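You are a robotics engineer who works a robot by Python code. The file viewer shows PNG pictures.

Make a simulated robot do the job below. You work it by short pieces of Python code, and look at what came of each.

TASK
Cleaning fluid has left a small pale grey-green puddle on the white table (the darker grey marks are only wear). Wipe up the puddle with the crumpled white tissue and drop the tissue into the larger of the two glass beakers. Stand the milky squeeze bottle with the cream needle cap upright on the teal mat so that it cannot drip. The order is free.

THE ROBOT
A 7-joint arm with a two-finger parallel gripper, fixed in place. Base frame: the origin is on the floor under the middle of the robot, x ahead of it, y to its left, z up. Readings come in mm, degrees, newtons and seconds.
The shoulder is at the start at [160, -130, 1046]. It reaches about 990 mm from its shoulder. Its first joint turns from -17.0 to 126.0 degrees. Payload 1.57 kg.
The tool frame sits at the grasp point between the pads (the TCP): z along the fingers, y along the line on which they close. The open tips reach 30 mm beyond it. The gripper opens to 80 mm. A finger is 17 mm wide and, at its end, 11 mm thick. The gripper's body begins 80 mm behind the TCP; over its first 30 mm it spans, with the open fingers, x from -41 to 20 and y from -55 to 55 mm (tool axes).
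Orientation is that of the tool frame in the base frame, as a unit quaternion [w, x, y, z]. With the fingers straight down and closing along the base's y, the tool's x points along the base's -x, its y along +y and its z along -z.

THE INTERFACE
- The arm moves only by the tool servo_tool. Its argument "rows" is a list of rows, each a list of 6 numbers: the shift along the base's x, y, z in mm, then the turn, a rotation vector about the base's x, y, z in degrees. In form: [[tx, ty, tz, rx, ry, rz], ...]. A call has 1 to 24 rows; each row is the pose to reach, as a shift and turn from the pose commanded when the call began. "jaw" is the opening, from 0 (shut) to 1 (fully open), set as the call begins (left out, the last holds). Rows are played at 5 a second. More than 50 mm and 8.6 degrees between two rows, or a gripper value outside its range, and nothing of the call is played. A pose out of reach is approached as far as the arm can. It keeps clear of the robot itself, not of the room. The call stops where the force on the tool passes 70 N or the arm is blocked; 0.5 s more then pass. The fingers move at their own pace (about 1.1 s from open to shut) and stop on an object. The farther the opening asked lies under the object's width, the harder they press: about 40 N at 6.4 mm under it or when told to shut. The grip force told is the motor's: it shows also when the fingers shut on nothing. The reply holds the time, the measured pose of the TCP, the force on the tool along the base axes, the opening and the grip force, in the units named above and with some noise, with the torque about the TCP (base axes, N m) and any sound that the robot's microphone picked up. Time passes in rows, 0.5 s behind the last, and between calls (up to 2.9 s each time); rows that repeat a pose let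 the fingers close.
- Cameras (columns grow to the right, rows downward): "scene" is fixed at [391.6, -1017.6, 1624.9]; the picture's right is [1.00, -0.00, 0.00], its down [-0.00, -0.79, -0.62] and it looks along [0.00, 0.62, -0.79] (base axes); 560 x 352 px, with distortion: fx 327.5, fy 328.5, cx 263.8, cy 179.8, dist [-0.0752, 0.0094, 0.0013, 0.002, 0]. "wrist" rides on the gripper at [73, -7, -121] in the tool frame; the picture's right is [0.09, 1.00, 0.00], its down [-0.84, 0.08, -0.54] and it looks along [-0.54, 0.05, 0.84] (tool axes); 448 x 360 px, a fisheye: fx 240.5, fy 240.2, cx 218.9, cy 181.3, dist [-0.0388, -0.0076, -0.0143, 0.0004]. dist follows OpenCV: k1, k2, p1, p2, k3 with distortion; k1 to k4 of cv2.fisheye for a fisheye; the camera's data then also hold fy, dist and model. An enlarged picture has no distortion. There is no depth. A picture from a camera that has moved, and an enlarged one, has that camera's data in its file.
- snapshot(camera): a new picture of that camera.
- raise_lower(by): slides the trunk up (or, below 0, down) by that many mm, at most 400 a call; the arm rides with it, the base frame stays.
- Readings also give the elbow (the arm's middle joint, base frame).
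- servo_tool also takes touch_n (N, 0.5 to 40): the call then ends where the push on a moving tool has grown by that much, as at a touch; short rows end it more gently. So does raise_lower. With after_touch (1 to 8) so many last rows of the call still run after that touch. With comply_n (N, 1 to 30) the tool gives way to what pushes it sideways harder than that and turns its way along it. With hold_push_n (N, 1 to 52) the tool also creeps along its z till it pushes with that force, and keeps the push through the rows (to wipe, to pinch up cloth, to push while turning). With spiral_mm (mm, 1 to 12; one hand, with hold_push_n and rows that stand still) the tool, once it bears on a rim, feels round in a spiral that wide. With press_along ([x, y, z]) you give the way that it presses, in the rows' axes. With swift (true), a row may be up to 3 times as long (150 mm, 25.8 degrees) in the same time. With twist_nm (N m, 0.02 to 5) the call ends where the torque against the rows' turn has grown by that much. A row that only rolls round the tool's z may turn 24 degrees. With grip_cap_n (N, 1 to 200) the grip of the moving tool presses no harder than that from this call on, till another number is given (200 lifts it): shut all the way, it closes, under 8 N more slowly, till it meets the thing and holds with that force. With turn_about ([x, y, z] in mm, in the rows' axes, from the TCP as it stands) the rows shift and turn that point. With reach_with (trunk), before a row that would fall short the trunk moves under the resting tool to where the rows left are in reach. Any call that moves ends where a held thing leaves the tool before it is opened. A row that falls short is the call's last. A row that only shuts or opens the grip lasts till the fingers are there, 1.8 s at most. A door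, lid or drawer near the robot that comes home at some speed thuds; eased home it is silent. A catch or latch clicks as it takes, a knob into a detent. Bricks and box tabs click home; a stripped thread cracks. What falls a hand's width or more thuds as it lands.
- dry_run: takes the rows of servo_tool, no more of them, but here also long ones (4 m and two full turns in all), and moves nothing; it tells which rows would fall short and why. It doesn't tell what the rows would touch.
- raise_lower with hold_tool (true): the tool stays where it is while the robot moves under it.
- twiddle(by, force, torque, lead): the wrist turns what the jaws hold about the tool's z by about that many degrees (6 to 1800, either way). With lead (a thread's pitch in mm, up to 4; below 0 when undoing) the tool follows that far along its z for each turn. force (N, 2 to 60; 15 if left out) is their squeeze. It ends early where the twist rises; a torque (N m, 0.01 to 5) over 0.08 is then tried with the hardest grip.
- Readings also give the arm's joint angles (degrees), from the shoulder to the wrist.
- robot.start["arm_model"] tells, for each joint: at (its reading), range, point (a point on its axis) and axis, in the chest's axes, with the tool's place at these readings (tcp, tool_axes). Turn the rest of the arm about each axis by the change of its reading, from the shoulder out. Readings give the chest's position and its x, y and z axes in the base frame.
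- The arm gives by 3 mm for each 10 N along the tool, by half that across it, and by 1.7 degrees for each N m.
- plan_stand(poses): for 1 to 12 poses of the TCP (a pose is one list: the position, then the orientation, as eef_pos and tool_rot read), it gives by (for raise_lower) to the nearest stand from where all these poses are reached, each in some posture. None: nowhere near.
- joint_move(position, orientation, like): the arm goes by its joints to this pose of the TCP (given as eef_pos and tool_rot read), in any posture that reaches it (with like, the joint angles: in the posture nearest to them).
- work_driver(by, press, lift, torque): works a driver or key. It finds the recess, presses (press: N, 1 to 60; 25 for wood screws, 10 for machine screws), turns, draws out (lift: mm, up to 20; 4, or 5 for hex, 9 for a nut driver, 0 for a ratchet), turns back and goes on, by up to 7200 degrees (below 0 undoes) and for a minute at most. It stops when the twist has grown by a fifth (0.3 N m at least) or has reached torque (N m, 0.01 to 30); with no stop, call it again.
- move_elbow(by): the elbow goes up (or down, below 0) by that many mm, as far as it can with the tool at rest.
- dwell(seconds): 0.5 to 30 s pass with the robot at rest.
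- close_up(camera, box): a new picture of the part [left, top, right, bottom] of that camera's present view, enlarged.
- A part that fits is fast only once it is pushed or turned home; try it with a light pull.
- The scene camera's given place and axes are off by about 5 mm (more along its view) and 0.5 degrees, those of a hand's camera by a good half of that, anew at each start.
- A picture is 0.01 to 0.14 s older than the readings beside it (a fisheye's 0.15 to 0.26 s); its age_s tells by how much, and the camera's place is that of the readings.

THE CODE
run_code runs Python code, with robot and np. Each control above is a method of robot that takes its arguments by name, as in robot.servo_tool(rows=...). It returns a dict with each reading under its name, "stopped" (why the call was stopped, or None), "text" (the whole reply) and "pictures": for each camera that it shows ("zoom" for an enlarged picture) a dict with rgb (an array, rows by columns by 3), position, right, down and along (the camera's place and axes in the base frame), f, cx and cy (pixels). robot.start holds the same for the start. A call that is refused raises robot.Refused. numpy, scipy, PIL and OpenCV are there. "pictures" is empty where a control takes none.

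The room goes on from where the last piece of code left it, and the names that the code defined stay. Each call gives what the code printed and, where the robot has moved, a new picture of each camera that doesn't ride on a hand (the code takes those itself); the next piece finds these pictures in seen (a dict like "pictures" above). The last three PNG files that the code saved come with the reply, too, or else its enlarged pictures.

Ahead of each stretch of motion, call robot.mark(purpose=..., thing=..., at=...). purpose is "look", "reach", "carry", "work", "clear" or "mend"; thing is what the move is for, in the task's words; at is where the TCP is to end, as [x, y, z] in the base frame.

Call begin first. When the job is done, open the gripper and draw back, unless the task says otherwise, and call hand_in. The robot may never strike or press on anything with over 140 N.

Request:
begin()

```text
The code runs in /workdir/runs/start0.
clock: 0.0
eef_pos: [709.1, -35.3, 1078.3]
tool_rot: [0.0, 0.0, 1.0, 0.001]
ft_force: [-0.6, -0.1, 0.0]
torque: [-0.01, -0.04, 0.0]
grip_width: 80.0
gripper_force: 0.0
joint angles: [-11.3, 25.5, -2.2, 85.0, 1.0, 69.5, 9.0]
elbow: [362.1, -88.2, 1391.8]
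trunk travel left (down, up): [-621.0, 169.0]
chest position: [160.5, -0.6, 1045.5]
chest axes: [[1.0, 0.0002, -0.0006], [-0.0002, 1.0, -0.0003], [0.0006, 0.0003, 1.0]]
at 0 s; pictures: scene
```

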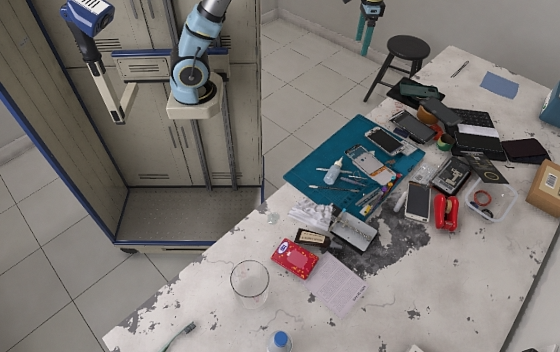

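```python
from PIL import Image
import cv2
print(robot.start.keys())
for k,v in robot.start.items():
    if k not in('pictures',): print(k,v)
def save(p,name,s=1):
    im=Image.fromarray(p['rgb'])
    if s!=1: im=im.resize((int(im.width*s),int(im.height*s)),Image.LANCZOS)
    im.save(name)
r=robot.snapshot(camera='scene'); S0=r['pictures']['scene']; save(S0,'s0.png',2.5)
print({k:v for k,v in S0.items() if k!='rgb'})
r=robot.snapshot(camera='wrist'); W0=r['pictures']['wrist']; save(W0,'w0.png',2.5)
print({k:v for k,v in W0.items() if k!='rgb'})
r=robot.close_up(camera='scene',box=[220,130,400,260]); Z0=r['pictures']['zoom']; save(Z0,'z0.png',2)
print({k:v for k,v in Z0.items() if k!='rgb'}, Z0['rgb'].shape)
```

```text
dict_keys(['stopped', 'text', 'clock', 'eef_pos', 'tool_rot', 'ft_force', 'torque', 'grip_width', 'gripper_force', 'joint angles', 'elbow', 'trunk travel left (down, up)', 'chest position', 'chest axes', 'pictures', 'arm_model'])
stopped None
text clock: 0.0
eef_pos: [709.1, -35.3, 1078.3]
tool_rot: [0.0, 0.0, 1.0, 0.001]
ft_force: [-0.6, -0.1, 0.0]
torque: [-0.01, -0.04, 0.0]
grip_width: 80.0
gripper_force: 0.0
joint angles: [-11.3, 25.5, -2.2, 85.0, 1.0, 69.5, 9.0]
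elbow: [362.1, -88.2, 1391.8]
trunk travel left (down, up): [-621.0, 169.0]
chest position: [160.5, -0.6, 1045.5]
chest axes: [[1.0, 0.0002, -0.0006], [-0.0002, 1.0, -0.0003], [0.0006, 0.0003, 1.0]]
clock 0.0
eef_pos [709.1, -35.3, 1078.3]
tool_rot [0.0, 0.0, 1.0, 0.001]
ft_force [-0.6, -0.1, 0.0]
torque [-0.01, -0.04, 0.0]
grip_width 80.0
gripper_force 0.0
joint angles [-11.3, 25.5, -2.2, 85.0, 1.0, 69.5, 9.0]
elbow [362.1, -88.2, 1391.8]
trunk travel left (down, up) [-621.0, 169.0]
chest position [160.5, -0.6, 1045.5]
chest axes [[1.0, 0.0002, -0.0006], [-0.0002, 1.0, -0.0003], [0.0006, 0.0003, 1.0]]
arm_model {'at': [-11.33, 25.49, -2.21, 85.05, 1.0, 69.48, 8.99], 'range': [[-15.0, 124.0], [-18.0, 155.0], [-147.0, 147.0], [2.0, 147.0], [-164.0, 164.0], [-115.0, 115.0], [-172.0, 172.0]], 'point': [[-0.5, -130.3, -99.6], [-0.6, -130.3, 0.4], [50.3, -120.1, 109.6], [204.0, -90.9, 347.4], [323.2, -71.3, 343.9], [547.9, -35.8, 258.9], [548.0, -35.8, 188.9]], 'axis': [[0.0006, 0.0003, -1.0], [-0.1965, 0.9805, 0.0002], [0.4214, 0.0843, 0.9029], [-0.1623, 0.9866, -0.0164], [0.9253, 0.1464, -0.3499], [-0.1563, 0.9877, -0.0001], [0.0007, 0.0, -1.0]], 'slides': [False, False, False, False, False, False, False], 'tcp': [548.1, -35.8, 33.9], 'tool_axes': [[-1.0, 0.0, -0.0007], [0.0, 1.0, 0.0], [0.0007, 0.0, -1.0]]}
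{'position': array([  391.6, -1017.6,  1624.9]), 'right': array([ 1.    , -0.0044,  0.    ]), 'down': array([-0.0035, -0.7873, -0.6166]), 'along': array([ 0.0027,  0.6166, -0.7873]), 'f': 327.5, 'cx': 263.8, 'cy': 179.8, 'fy': 328.5, 'dist': array([-0.0752,  0.0094,  0.0013,  0.002 ,  0.    ]), 'model': 'radial', 'age_s': 0.062}
{'position': array([ 636.5,  -41.2, 1198.6]), 'right': array([-0.0921,  0.9957, -0.    ]), 'down': array([0.8378, 0.0775, 0.5404]), 'along': array([ 0.538 ,  0.0497, -0.8414]), 'f': 240.5, 'cx': 218.9, 'cy': 181.3, 'fy': 240.2, 'dist': array([-0.0388, -0.0076, -0.0143,  0.0004]), 'model': 'fisheye', 'age_s': 0.205}
{'position': array([  391.6, -1017.6,  1624.9]), 'right': array([ 1.    , -0.0044,  0.    ]), 'down': array([-0.0035, -0.7873, -0.6166]), 'along': array([ 0.0027,  0.6166, -0.7873]), 'f': 872.1, 'cx': 154.8, 'cy': 134.0, 'age_s': 0.062} (350, 560, 3)
at 0 s; pictures: s0.png, w0.png, z0.png
```

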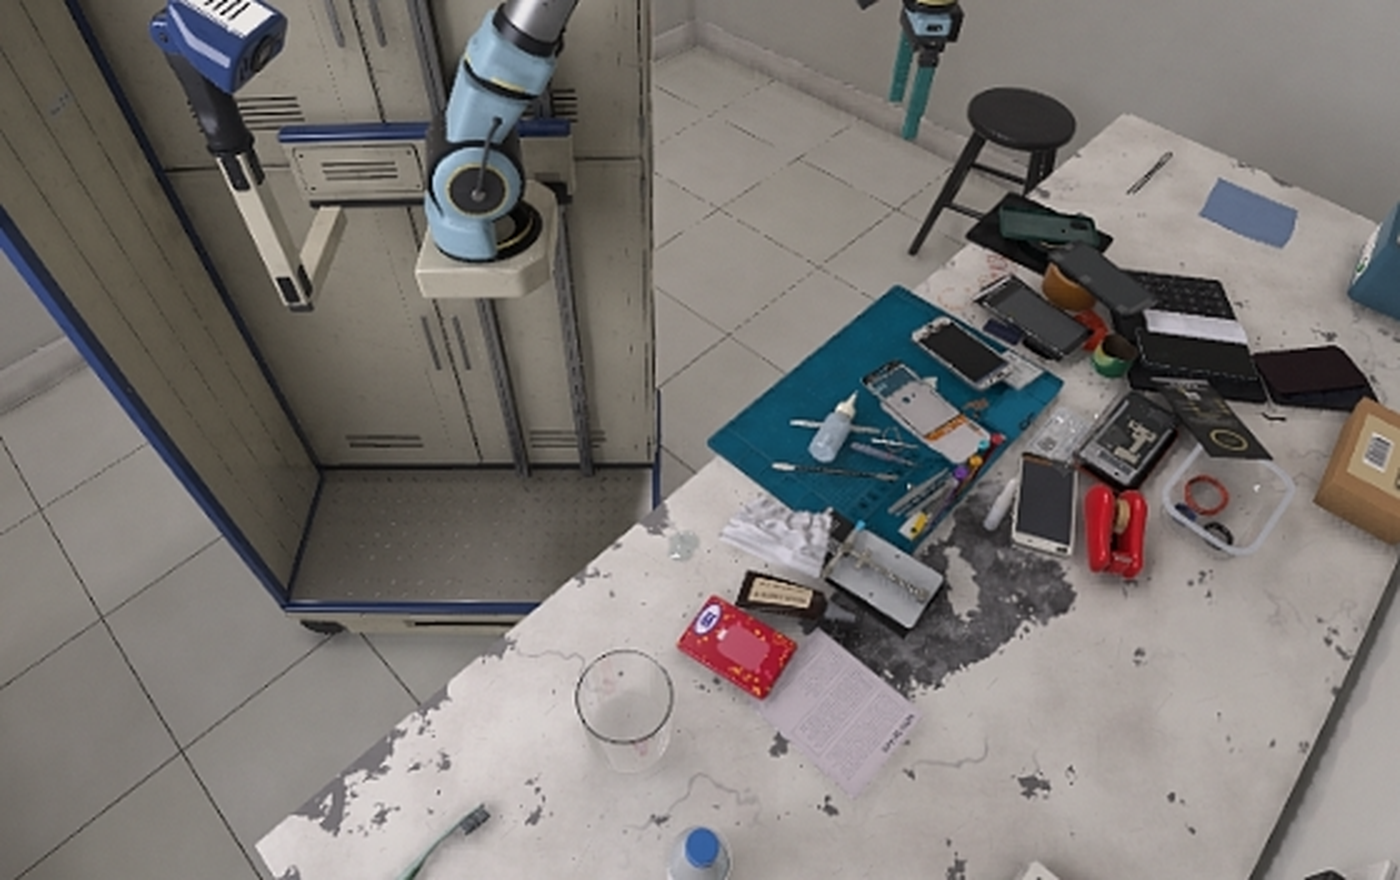

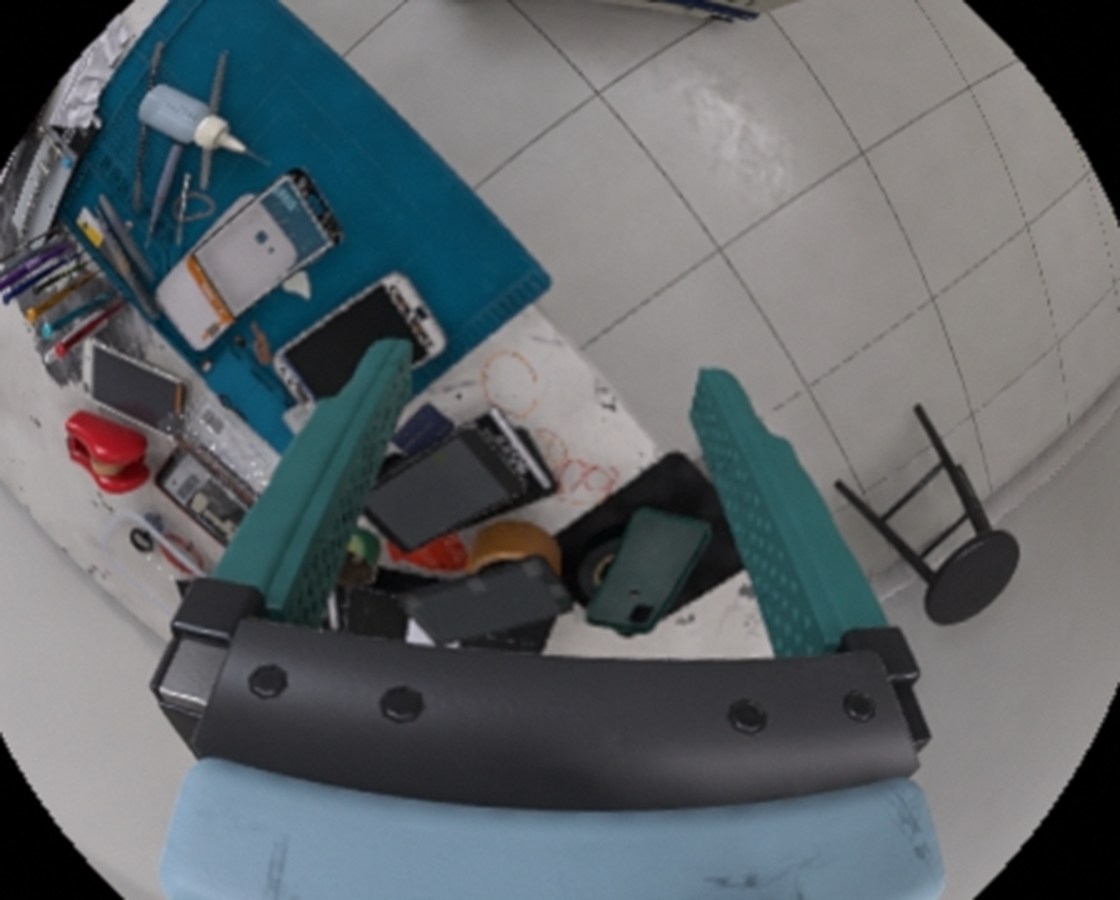

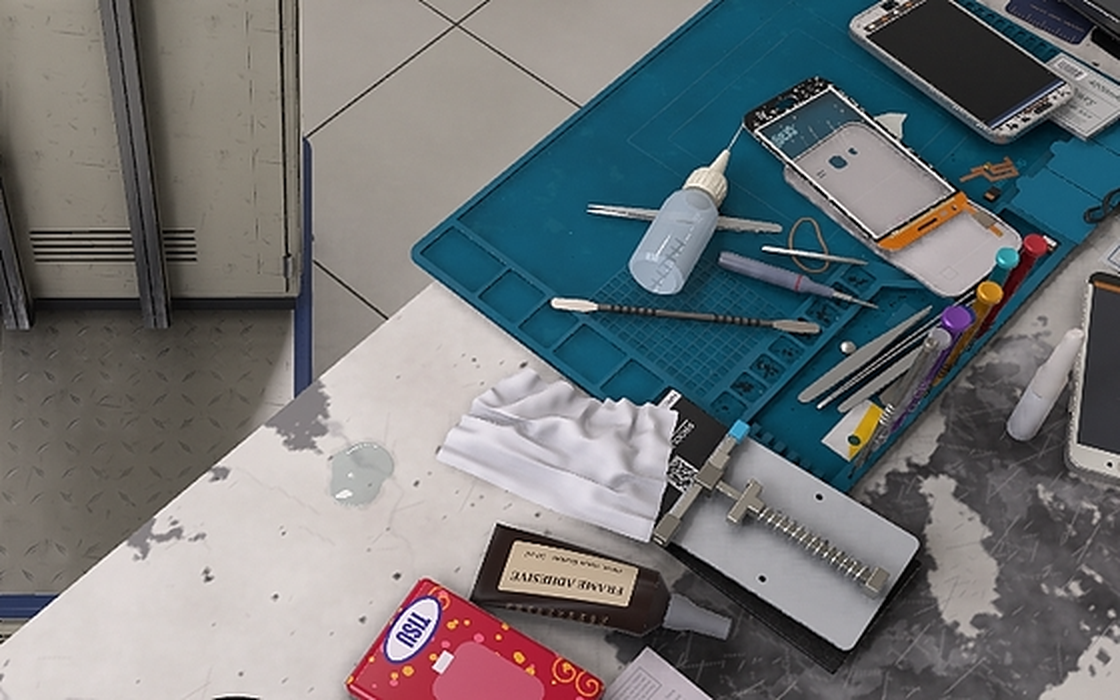

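```python
def zoom(box,name,cam='scene',s=2):
    r=robot.close_up(camera=cam,box=box); Z=r['pictures']['zoom']; save(Z,name,s); return Z
Z1=zoom([200,240,380,352],'z1.png')
Z2=zoom([350,110,560,250],'z2.png')
Z3=zoom([360,30,560,160],'z3.png')
```

```text
at 0 s; pictures: z1.png, z2.png, z3.png
```

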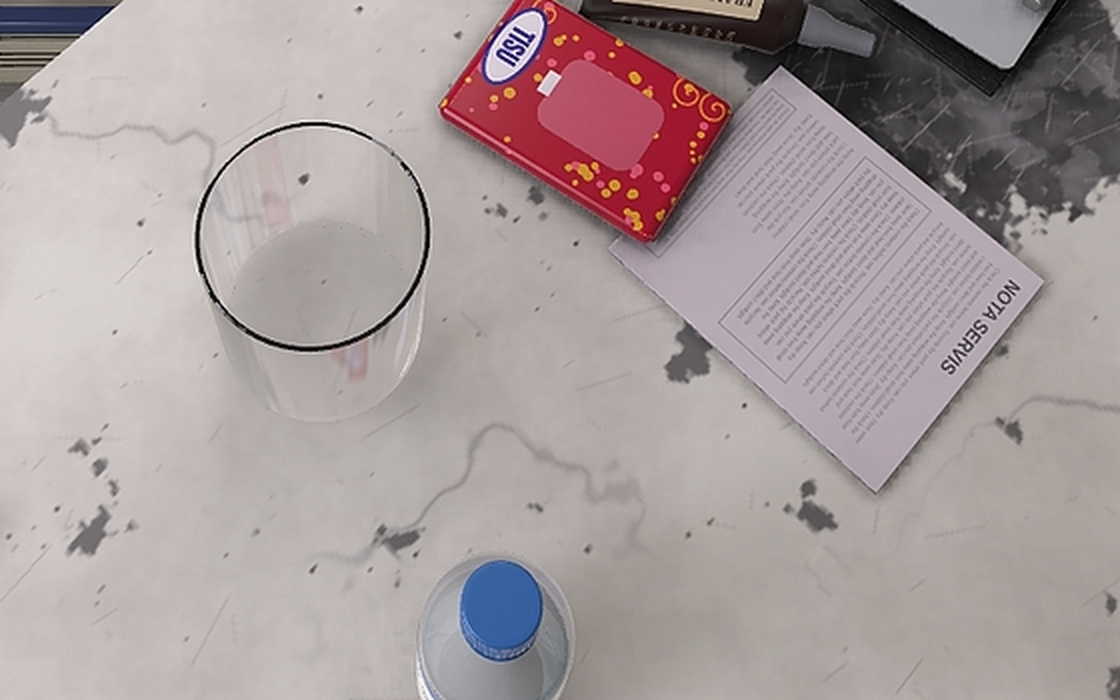

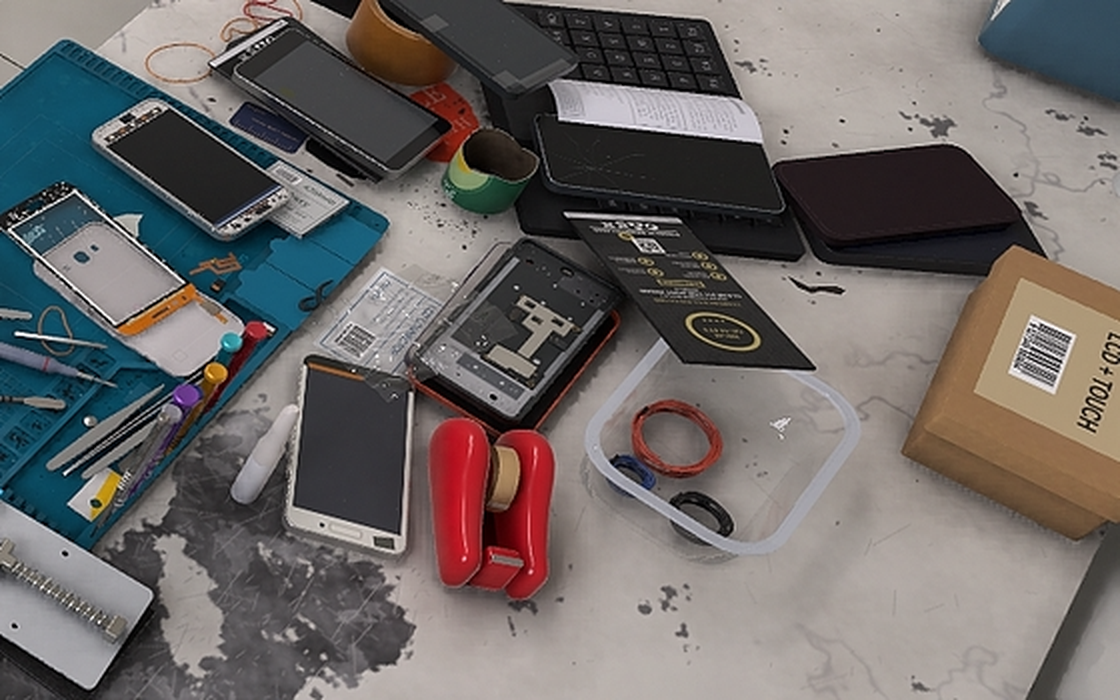

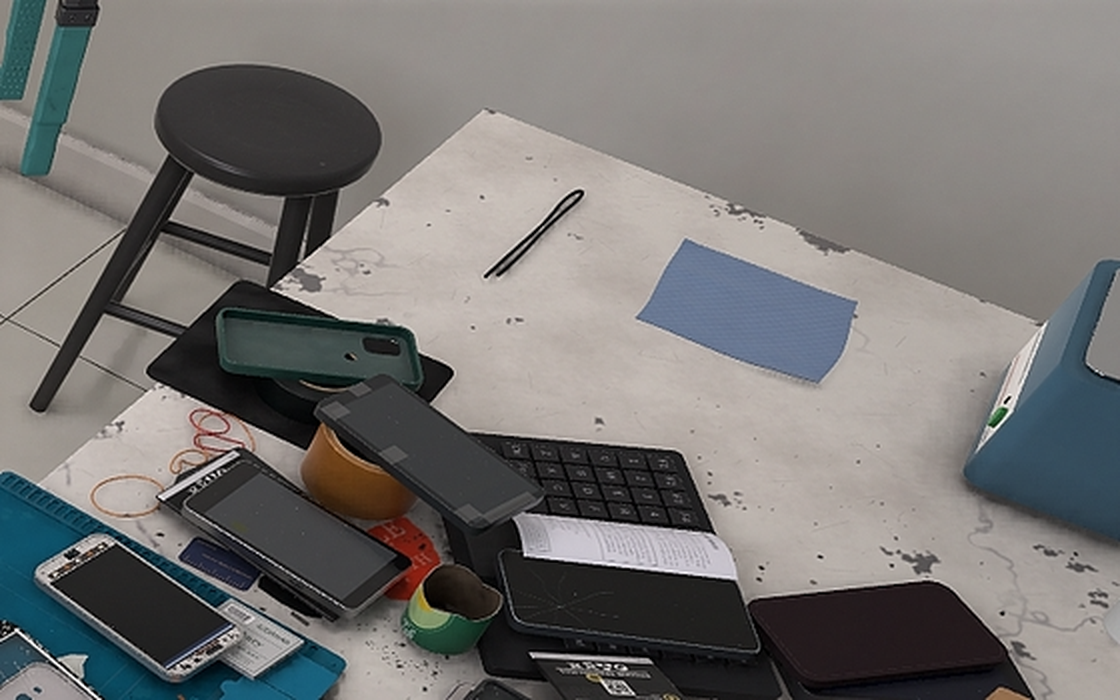

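```python
Z4=zoom([245,305,320,352],'z4.png')
Z5=zoom([90,260,240,352],'z5.png')
Z6=zoom([340,230,560,352],'z6.png')
```

```text
at 0 s; pictures: z4.png, z5.png, z6.png
```

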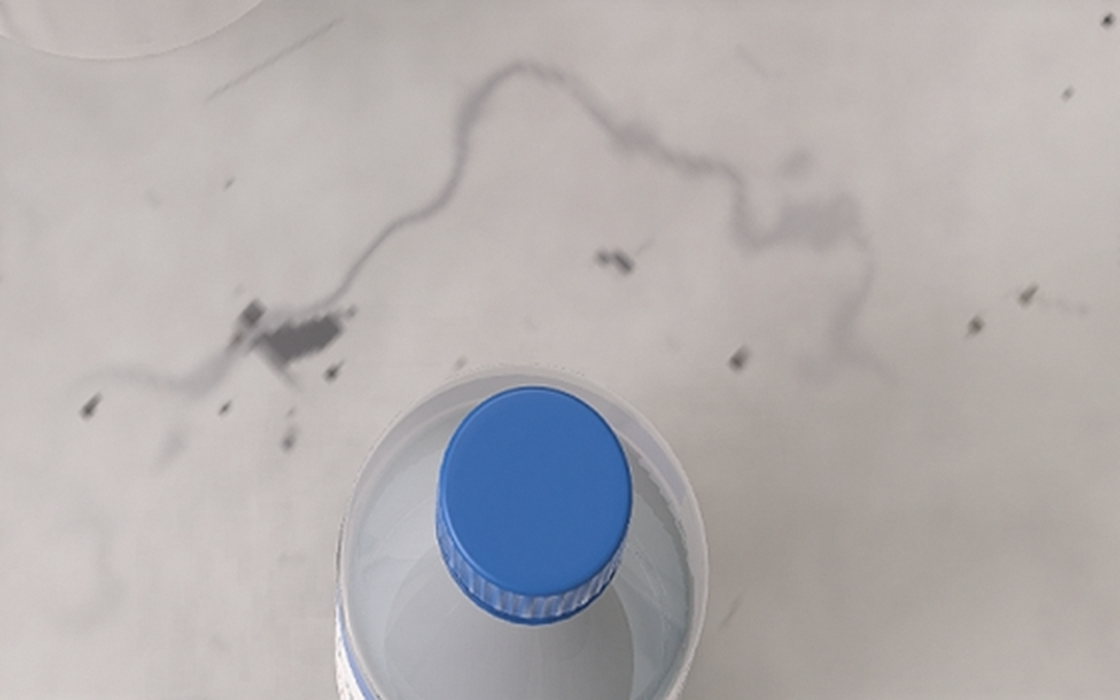

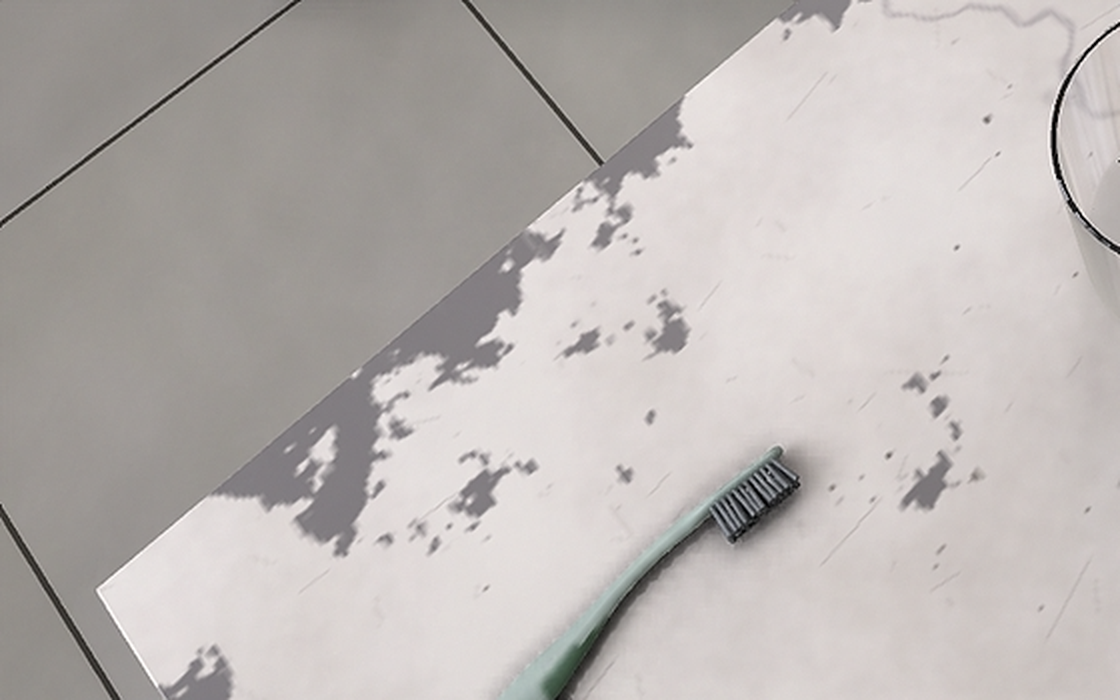

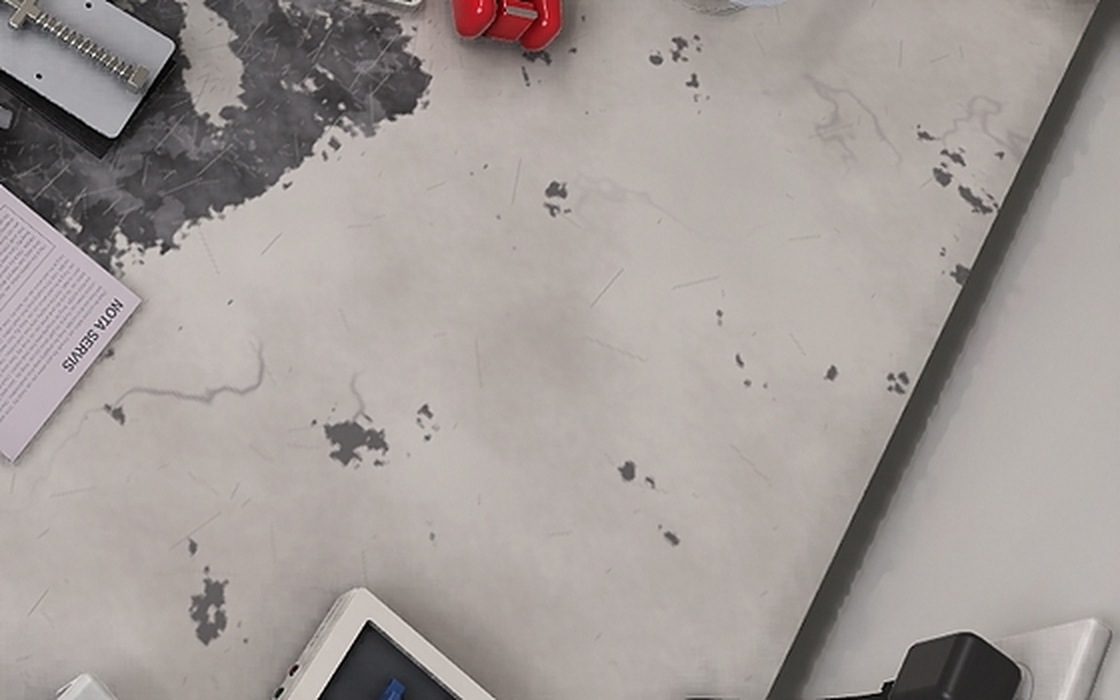

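```python
Zb=zoom([295,140,385,200],'zb.png')
Zt=zoom([255,185,345,245],'zt.png')
Wb=zoom([20,0,230,150],'wb.png',cam='wrist',s=2.5)
for Z in (Zb,Zt,Wb): print({k:v for k,v in Z.items() if k!='rgb'}, Z['rgb'].shape)
```

```text
{'position': array([  391.6, -1017.6,  1624.9]), 'right': array([ 1.    , -0.0044,  0.    ]), 'down': array([-0.0035, -0.7873, -0.6166]), 'along': array([ 0.0027,  0.6166, -0.7873]), 'f': 1899.1, 'cx': -165.4, 'cy': 232.5, 'age_s': 0.062} (350, 560, 3)
{'position': array([  391.6, -1017.6,  1624.9]), 'right': array([ 1.    , -0.0044,  0.    ]), 'down': array([-0.0035, -0.7873, -0.6166]), 'along': array([ 0.0027,  0.6166, -0.7873]), 'f': 1905.0, 'cx': 68.4, 'cy': -30.5, 'age_s': 0.062} (350, 560, 3)
{'position': array([ 636.5,  -41.2, 1198.6]), 'right': array([-0.0921,  0.9957, -0.    ]), 'down': array([0.8378, 0.0775, 0.5404]), 'along': array([ 0.538 ,  0.0497, -0.8414]), 'f': 203.2, 'cx': 435.5, 'cy': 435.5, 'age_s': 0.205} (448, 448, 3)
at 0 s; pictures: zb.png, zt.png, wb.png
```

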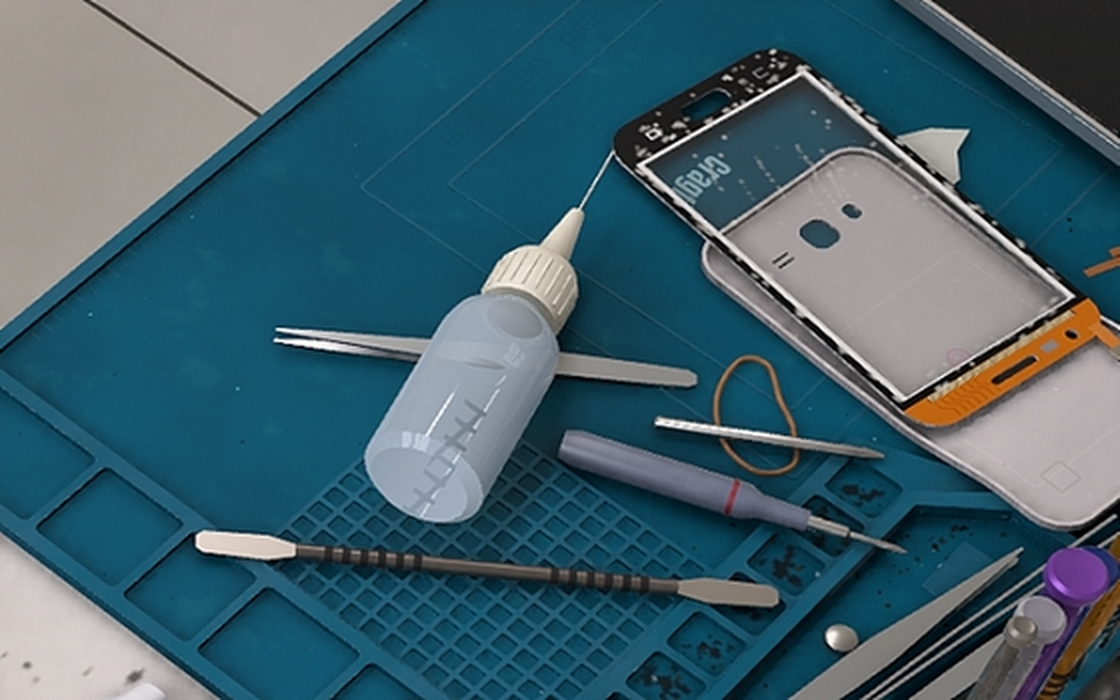

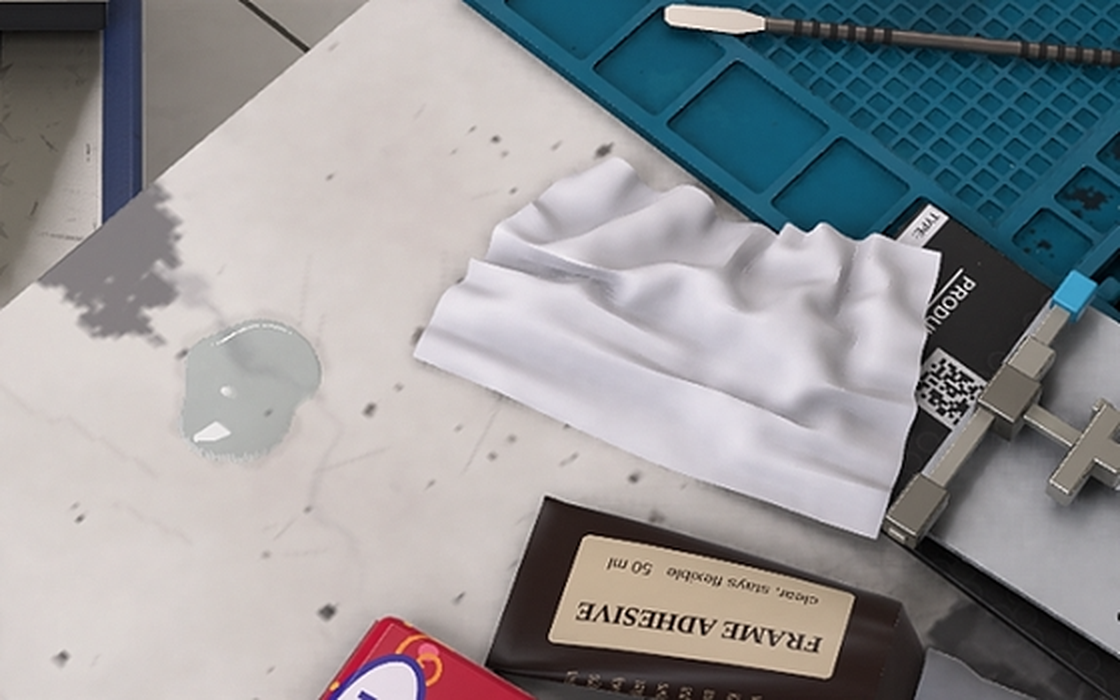

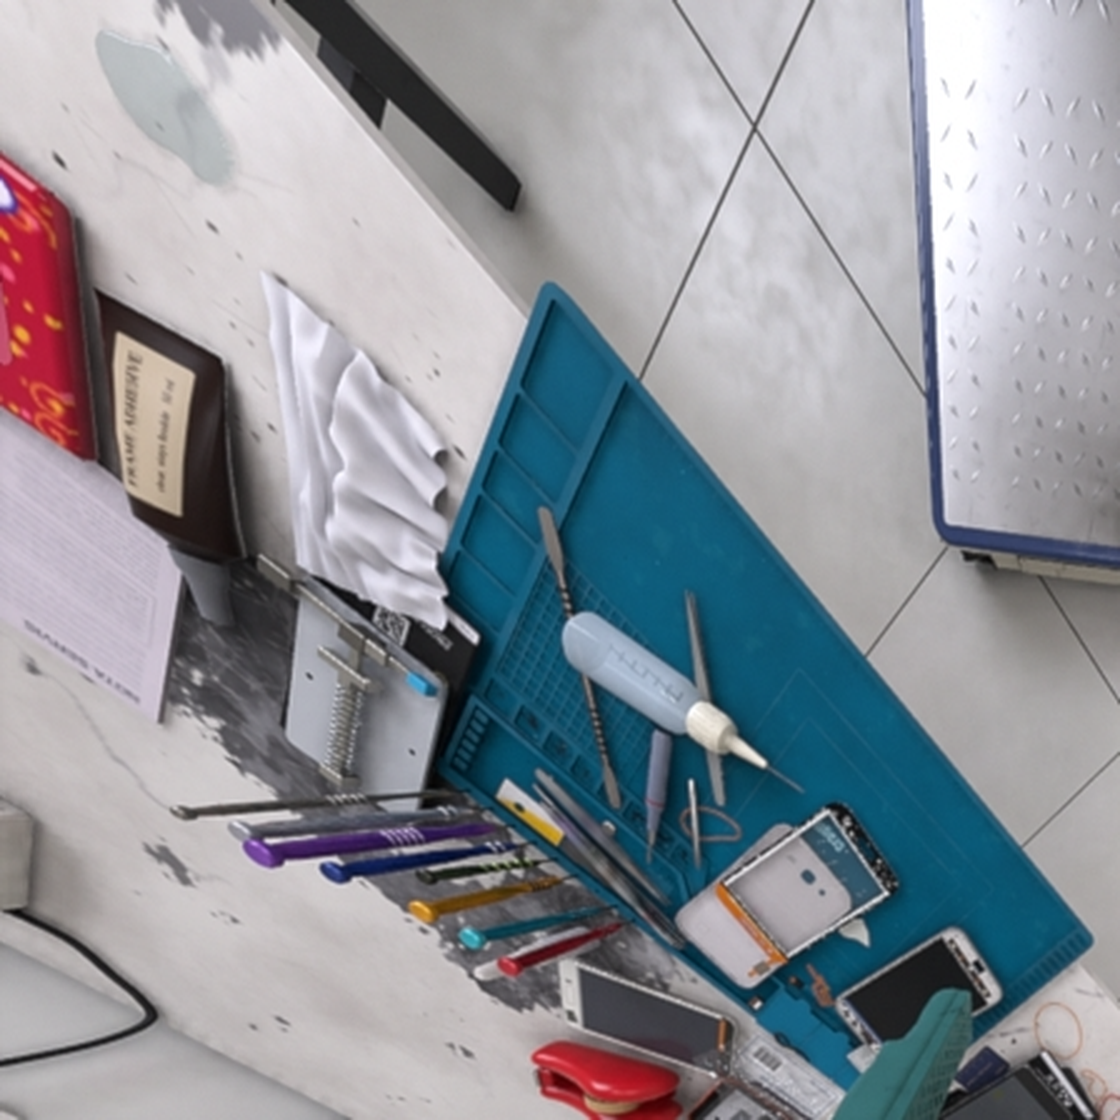

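```python
from scipy.spatial.transform import Rotation as Rot
np.set_printoptions(precision=1,suppress=True)
def ray(P,u,v,s=1):
    u=(u+0.5)/s-0.5; v=(v+0.5)/s-0.5
    fx=P['f']; fy=P.get('fy',fx)
    if 'model' in P and P.get('dist') is not None:
        K=np.array([[fx,0,P['cx']],[0,fy,P['cy']],[0,0,1.]])
        pt=np.array([[[u,v]]],float)
        if P['model']=='fisheye': x,y=cv2.fisheye.undistortPoints(pt,K,np.array(P['dist'],float)).ravel()
        else: x,y=cv2.undistortPoints(pt,K,np.array(P['dist'],float)).ravel()
    else: x,y=(u-P['cx'])/fx,(v-P['cy'])/fy
    d=x*P['right']+y*P['down']+P['along']
    return np.array(P['position'],float),d/np.linalg.norm(d)
def tri(*rays):
    A=np.zeros((3,3));b=np.zeros(3)
    for o,d in rays:
        M=np.eye(3)-np.outer(d,d);A+=M;b+=M@o
    p=np.linalg.solve(A,b)
    e=[np.linalg.norm(np.cross(p-o,d)) for o,d in rays]
    return p,np.array(e)
def onz(r,z):
    o,d=r; return o+d*(z-o[2])/d[2]
def proj(P,p,s=1):
    q=np.array(p,float)-P['position']; c=np.array([q@P['right'],q@P['down'],q@P['along']])
    fx=P['f']; fy=P.get('fy',fx)
    if 'model' in P:
        K=np.array([[fx,0,P['cx']],[0,fy,P['cy']],[0,0,1.]])
        if P['model']=='fisheye': uv=cv2.fisheye.projectPoints(c.reshape(1,1,3),np.zeros(3),np.zeros(3),K,np.array(P['dist'],float))[0].ravel()
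        else: uv=cv2.projectPoints(c.reshape(1,1,3),np.zeros(3),np.zeros(3),K,np.array(P['dist'],float))[0].ravel()
    else: uv=np.array([fx*c[0]/c[2]+P['cx'],fy*c[1]/c[2]+P['cy']])
    return (uv+0.5)*s-0.5
pairs={
'tissue corner':((Zt,415,355),(262,270)),
'spot':((Zt,327,611),(59,158)),
'spot2':((Zt,370,408),(212,226)),
'puddle spot':((Zt,268,412),(161,126)),
'tube corner':((Zt,546,497),(222,358)),
'spudger L':((Zb,196,541),(543,507)),
'spudger R':((Zb,778,597),(616,806)),
'tweezer R':((Zb,697,379),(720,805)),
'tweezer L':((Zb,276,335),(689,592)),
'cap tip':((Zb,578,211),(767,766)),
'needle tip':((Zb,613,152),(803,791)),
'driver tip':((Zb,906,551),(649,863)),
'purple top':((Zb,1077,570),(255,850)),
'mat corner':((Z0,412,255),(549,283)),
'red top':((Z0,1035,243),(507,966)),
'teal top':((Z0,1007,258),(468,938)),
'yellow top':((Z0,989,291),(418,911)),
'steel top':((Zb,1021,628),(176,811)),
}
for k,((P,u,v),(a,b)) in pairs.items():
    print(k,*tri(ray(P,u,v,2),ray(Wb,a,b,2.5)))
Wb2=zoom([45,10,125,90],'wb2.png',cam='wrist',s=2.5)
Wb3=zoom([0,0,110,200],'wb3.png',cam='wrist',s=2.5)
```

```text
tissue corner [ 466.8 -478.7  757.3] [1.2 1.2]
spot [ 441.  -553.3  754.6] [1.1 1.1]
spot2 [ 454.6 -494.4  756.1] [0.8 0.8]
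puddle spot [ 427.9 -495.7  756.3] [0.6 0.6]
tube corner [ 498.5 -521.9  757.1] [1.4 1.4]
spudger L [ 542.  -371.3  764.7] [1.6 1.6]
spudger R [ 700.1 -392.4  764.9] [4.3 4.3]
tweezer R [ 691.5 -313.9  765.7] [3.6 3.6]
tweezer L [ 572.  -297.1  766.9] [1.6 1.6]
cap tip [ 661.6 -263.4  783.2] [3.1 3.1]
needle tip [ 674.8 -241.1  784.7] [3.5 3.5]
driver tip [ 737.8 -379.6  768.7] [4.2 4.2]
purple top [ 721.7 -484.7  901.2] [5.2 5.2]
mat corner [ 458.7 -331.7  762.8] [0.2 0.2]
red top [ 789.2 -415.   873.9] [5.4 5.4]
teal top [ 770.5 -427.   876.2] [4.8 4.8]
yellow top [ 755.7 -448.9  875.6] [4.6 4.6]
steel top [ 703.9 -504.   905.1] [4.3 4.3]
at 0 s; pictures: wb2.png, wb3.png
```

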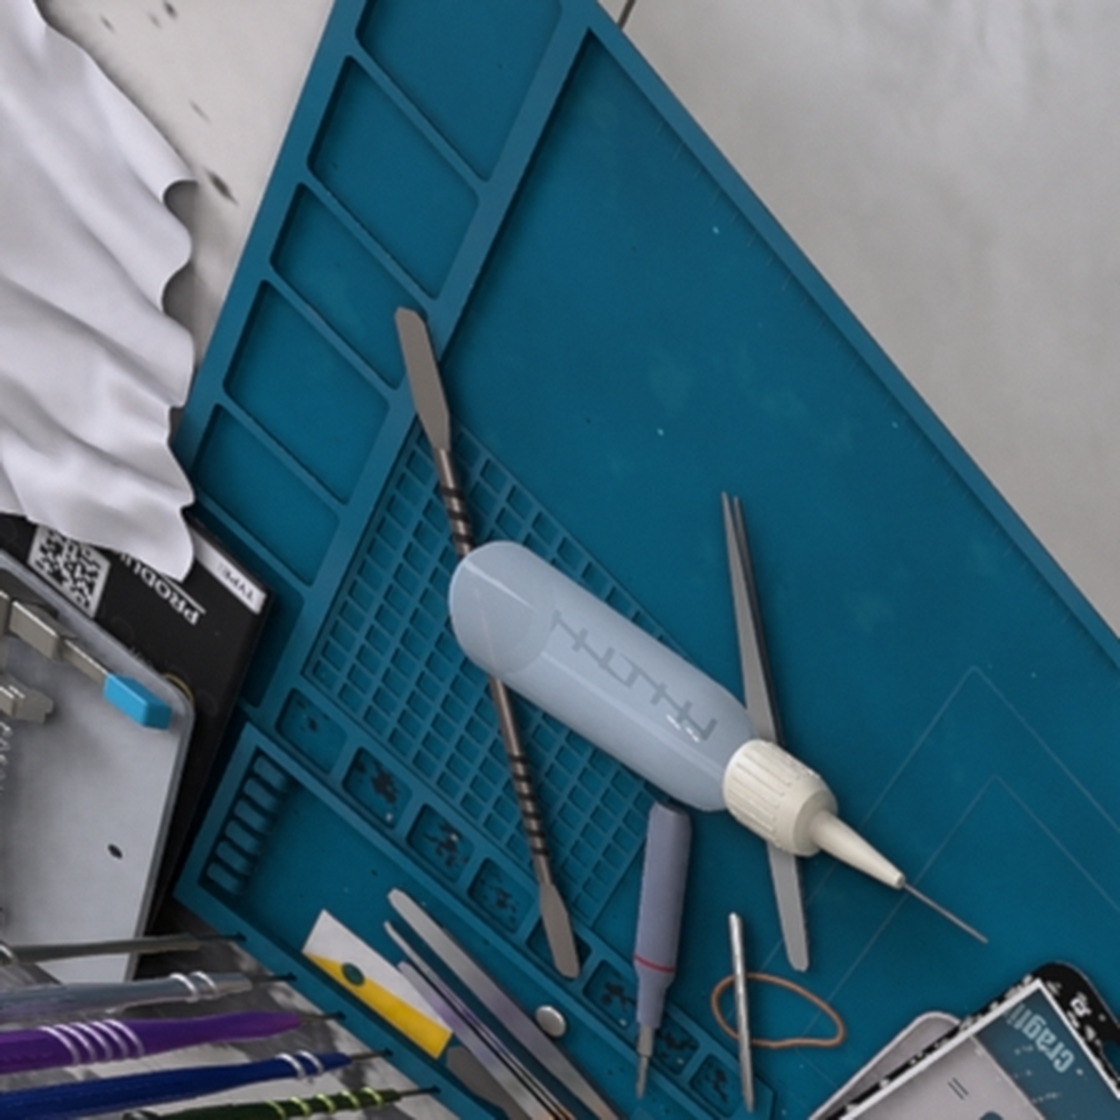

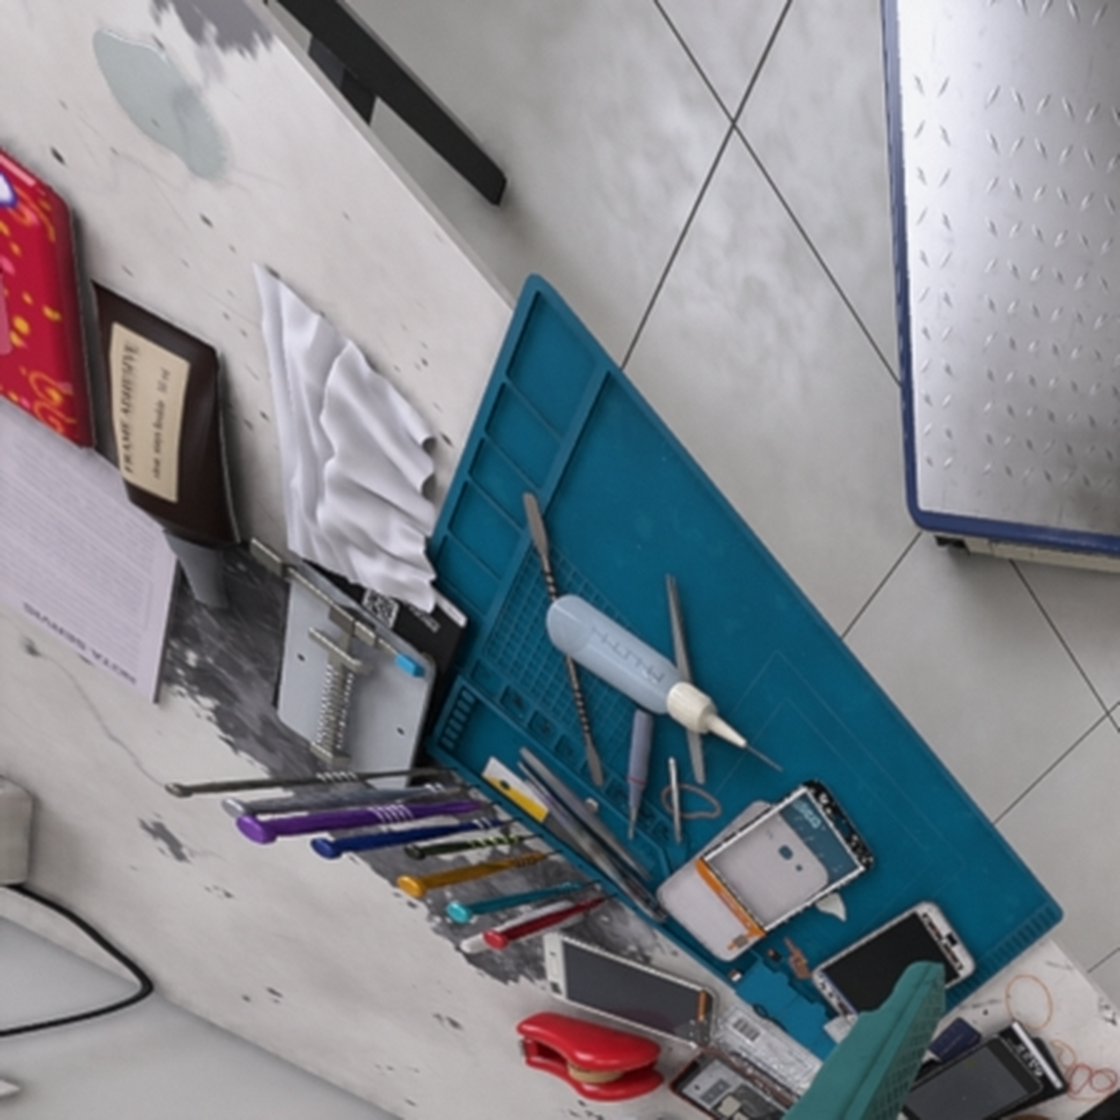

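```python
from PIL import ImageDraw
def projN(P,pts):
    q=pts-P['position']; c=np.stack([q@P['right'],q@P['down'],q@P['along']],-1)
    fx=P['f']; fy=P.get('fy',fx)
    if 'model' in P:
        if P['model']=='fisheye':
            rr=np.hypot(c[...,0],c[...,1]); th=np.arctan2(rr,c[...,2]); k=P['dist']
            td=th*(1+k[0]*th**2+k[1]*th**4+k[2]*th**6+k[3]*th**8); x=td*c[...,0]/rr; y=td*c[...,1]/rr
            x=np.where(th>1.3,1e3,x)
        else:
            x0=c[...,0]/c[...,2];y0=c[...,1]/c[...,2];k1,k2,p1,p2,k3=P['dist'];r2=x0**2+y0**2;g=1+k1*r2+k2*r2**2+k3*r2**3
            x=x0*g+2*p1*x0*y0+p2*(r2+2*x0**2);y=y0*g+p1*(r2+2*y0**2)+2*p2*x0*y0
    else:
        x=c[...,0]/c[...,2];y=c[...,1]/c[...,2]; x=np.where(c[...,2]<=0,1e3,x)
    return np.stack([fx*x+P['cx'],fy*y+P['cy']],-1)
def ortho(P,x0,x1,y0,y1,z,name,ppm=3,grid=50):
    xs=np.arange(x0,x1,1/ppm); ys=np.arange(y1,y0,-1/ppm)
    X,Y=np.meshgrid(xs,ys); uv=projN(P,np.stack([X,Y,np.full_like(X,z)],-1)).astype(np.float32)
    im=Image.fromarray(cv2.remap(P['rgb'],uv[...,0],uv[...,1],cv2.INTER_CUBIC)); d=ImageDraw.Draw(im,'RGBA')
    for x in np.arange(np.ceil(x0/grid)*grid,x1,grid):
        d.line([((x-x0)*ppm,0),((x-x0)*ppm,im.height)],fill=(255,255,0,90)); d.text(((x-x0)*ppm+2,2),str(int(x)),fill=(255,0,0,255))
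    for y in np.arange(np.ceil(y0/grid)*grid,y1,grid):
        d.line([(0,(y1-y)*ppm),(im.width,(y1-y)*ppm)],fill=(255,255,0,90)); d.text((2,(y1-y)*ppm+2),str(int(y)),fill=(255,0,0,255))
    if name: im.save(name)
    return im
Zw=zoom([215,110,440,320],'zw.png')
ortho(Zw,280,820,-800,-100,758,'o1.png',ppm=1.7)
ortho(Wb2,530,730,-420,-220,766,'o2.png',ppm=5,grid=20)
ortho(Zb,530,730,-420,-220,766,'o3.png',ppm=5,grid=20)
```

```text
at 0 s; pictures: o1.png, o2.png, o3.png
```

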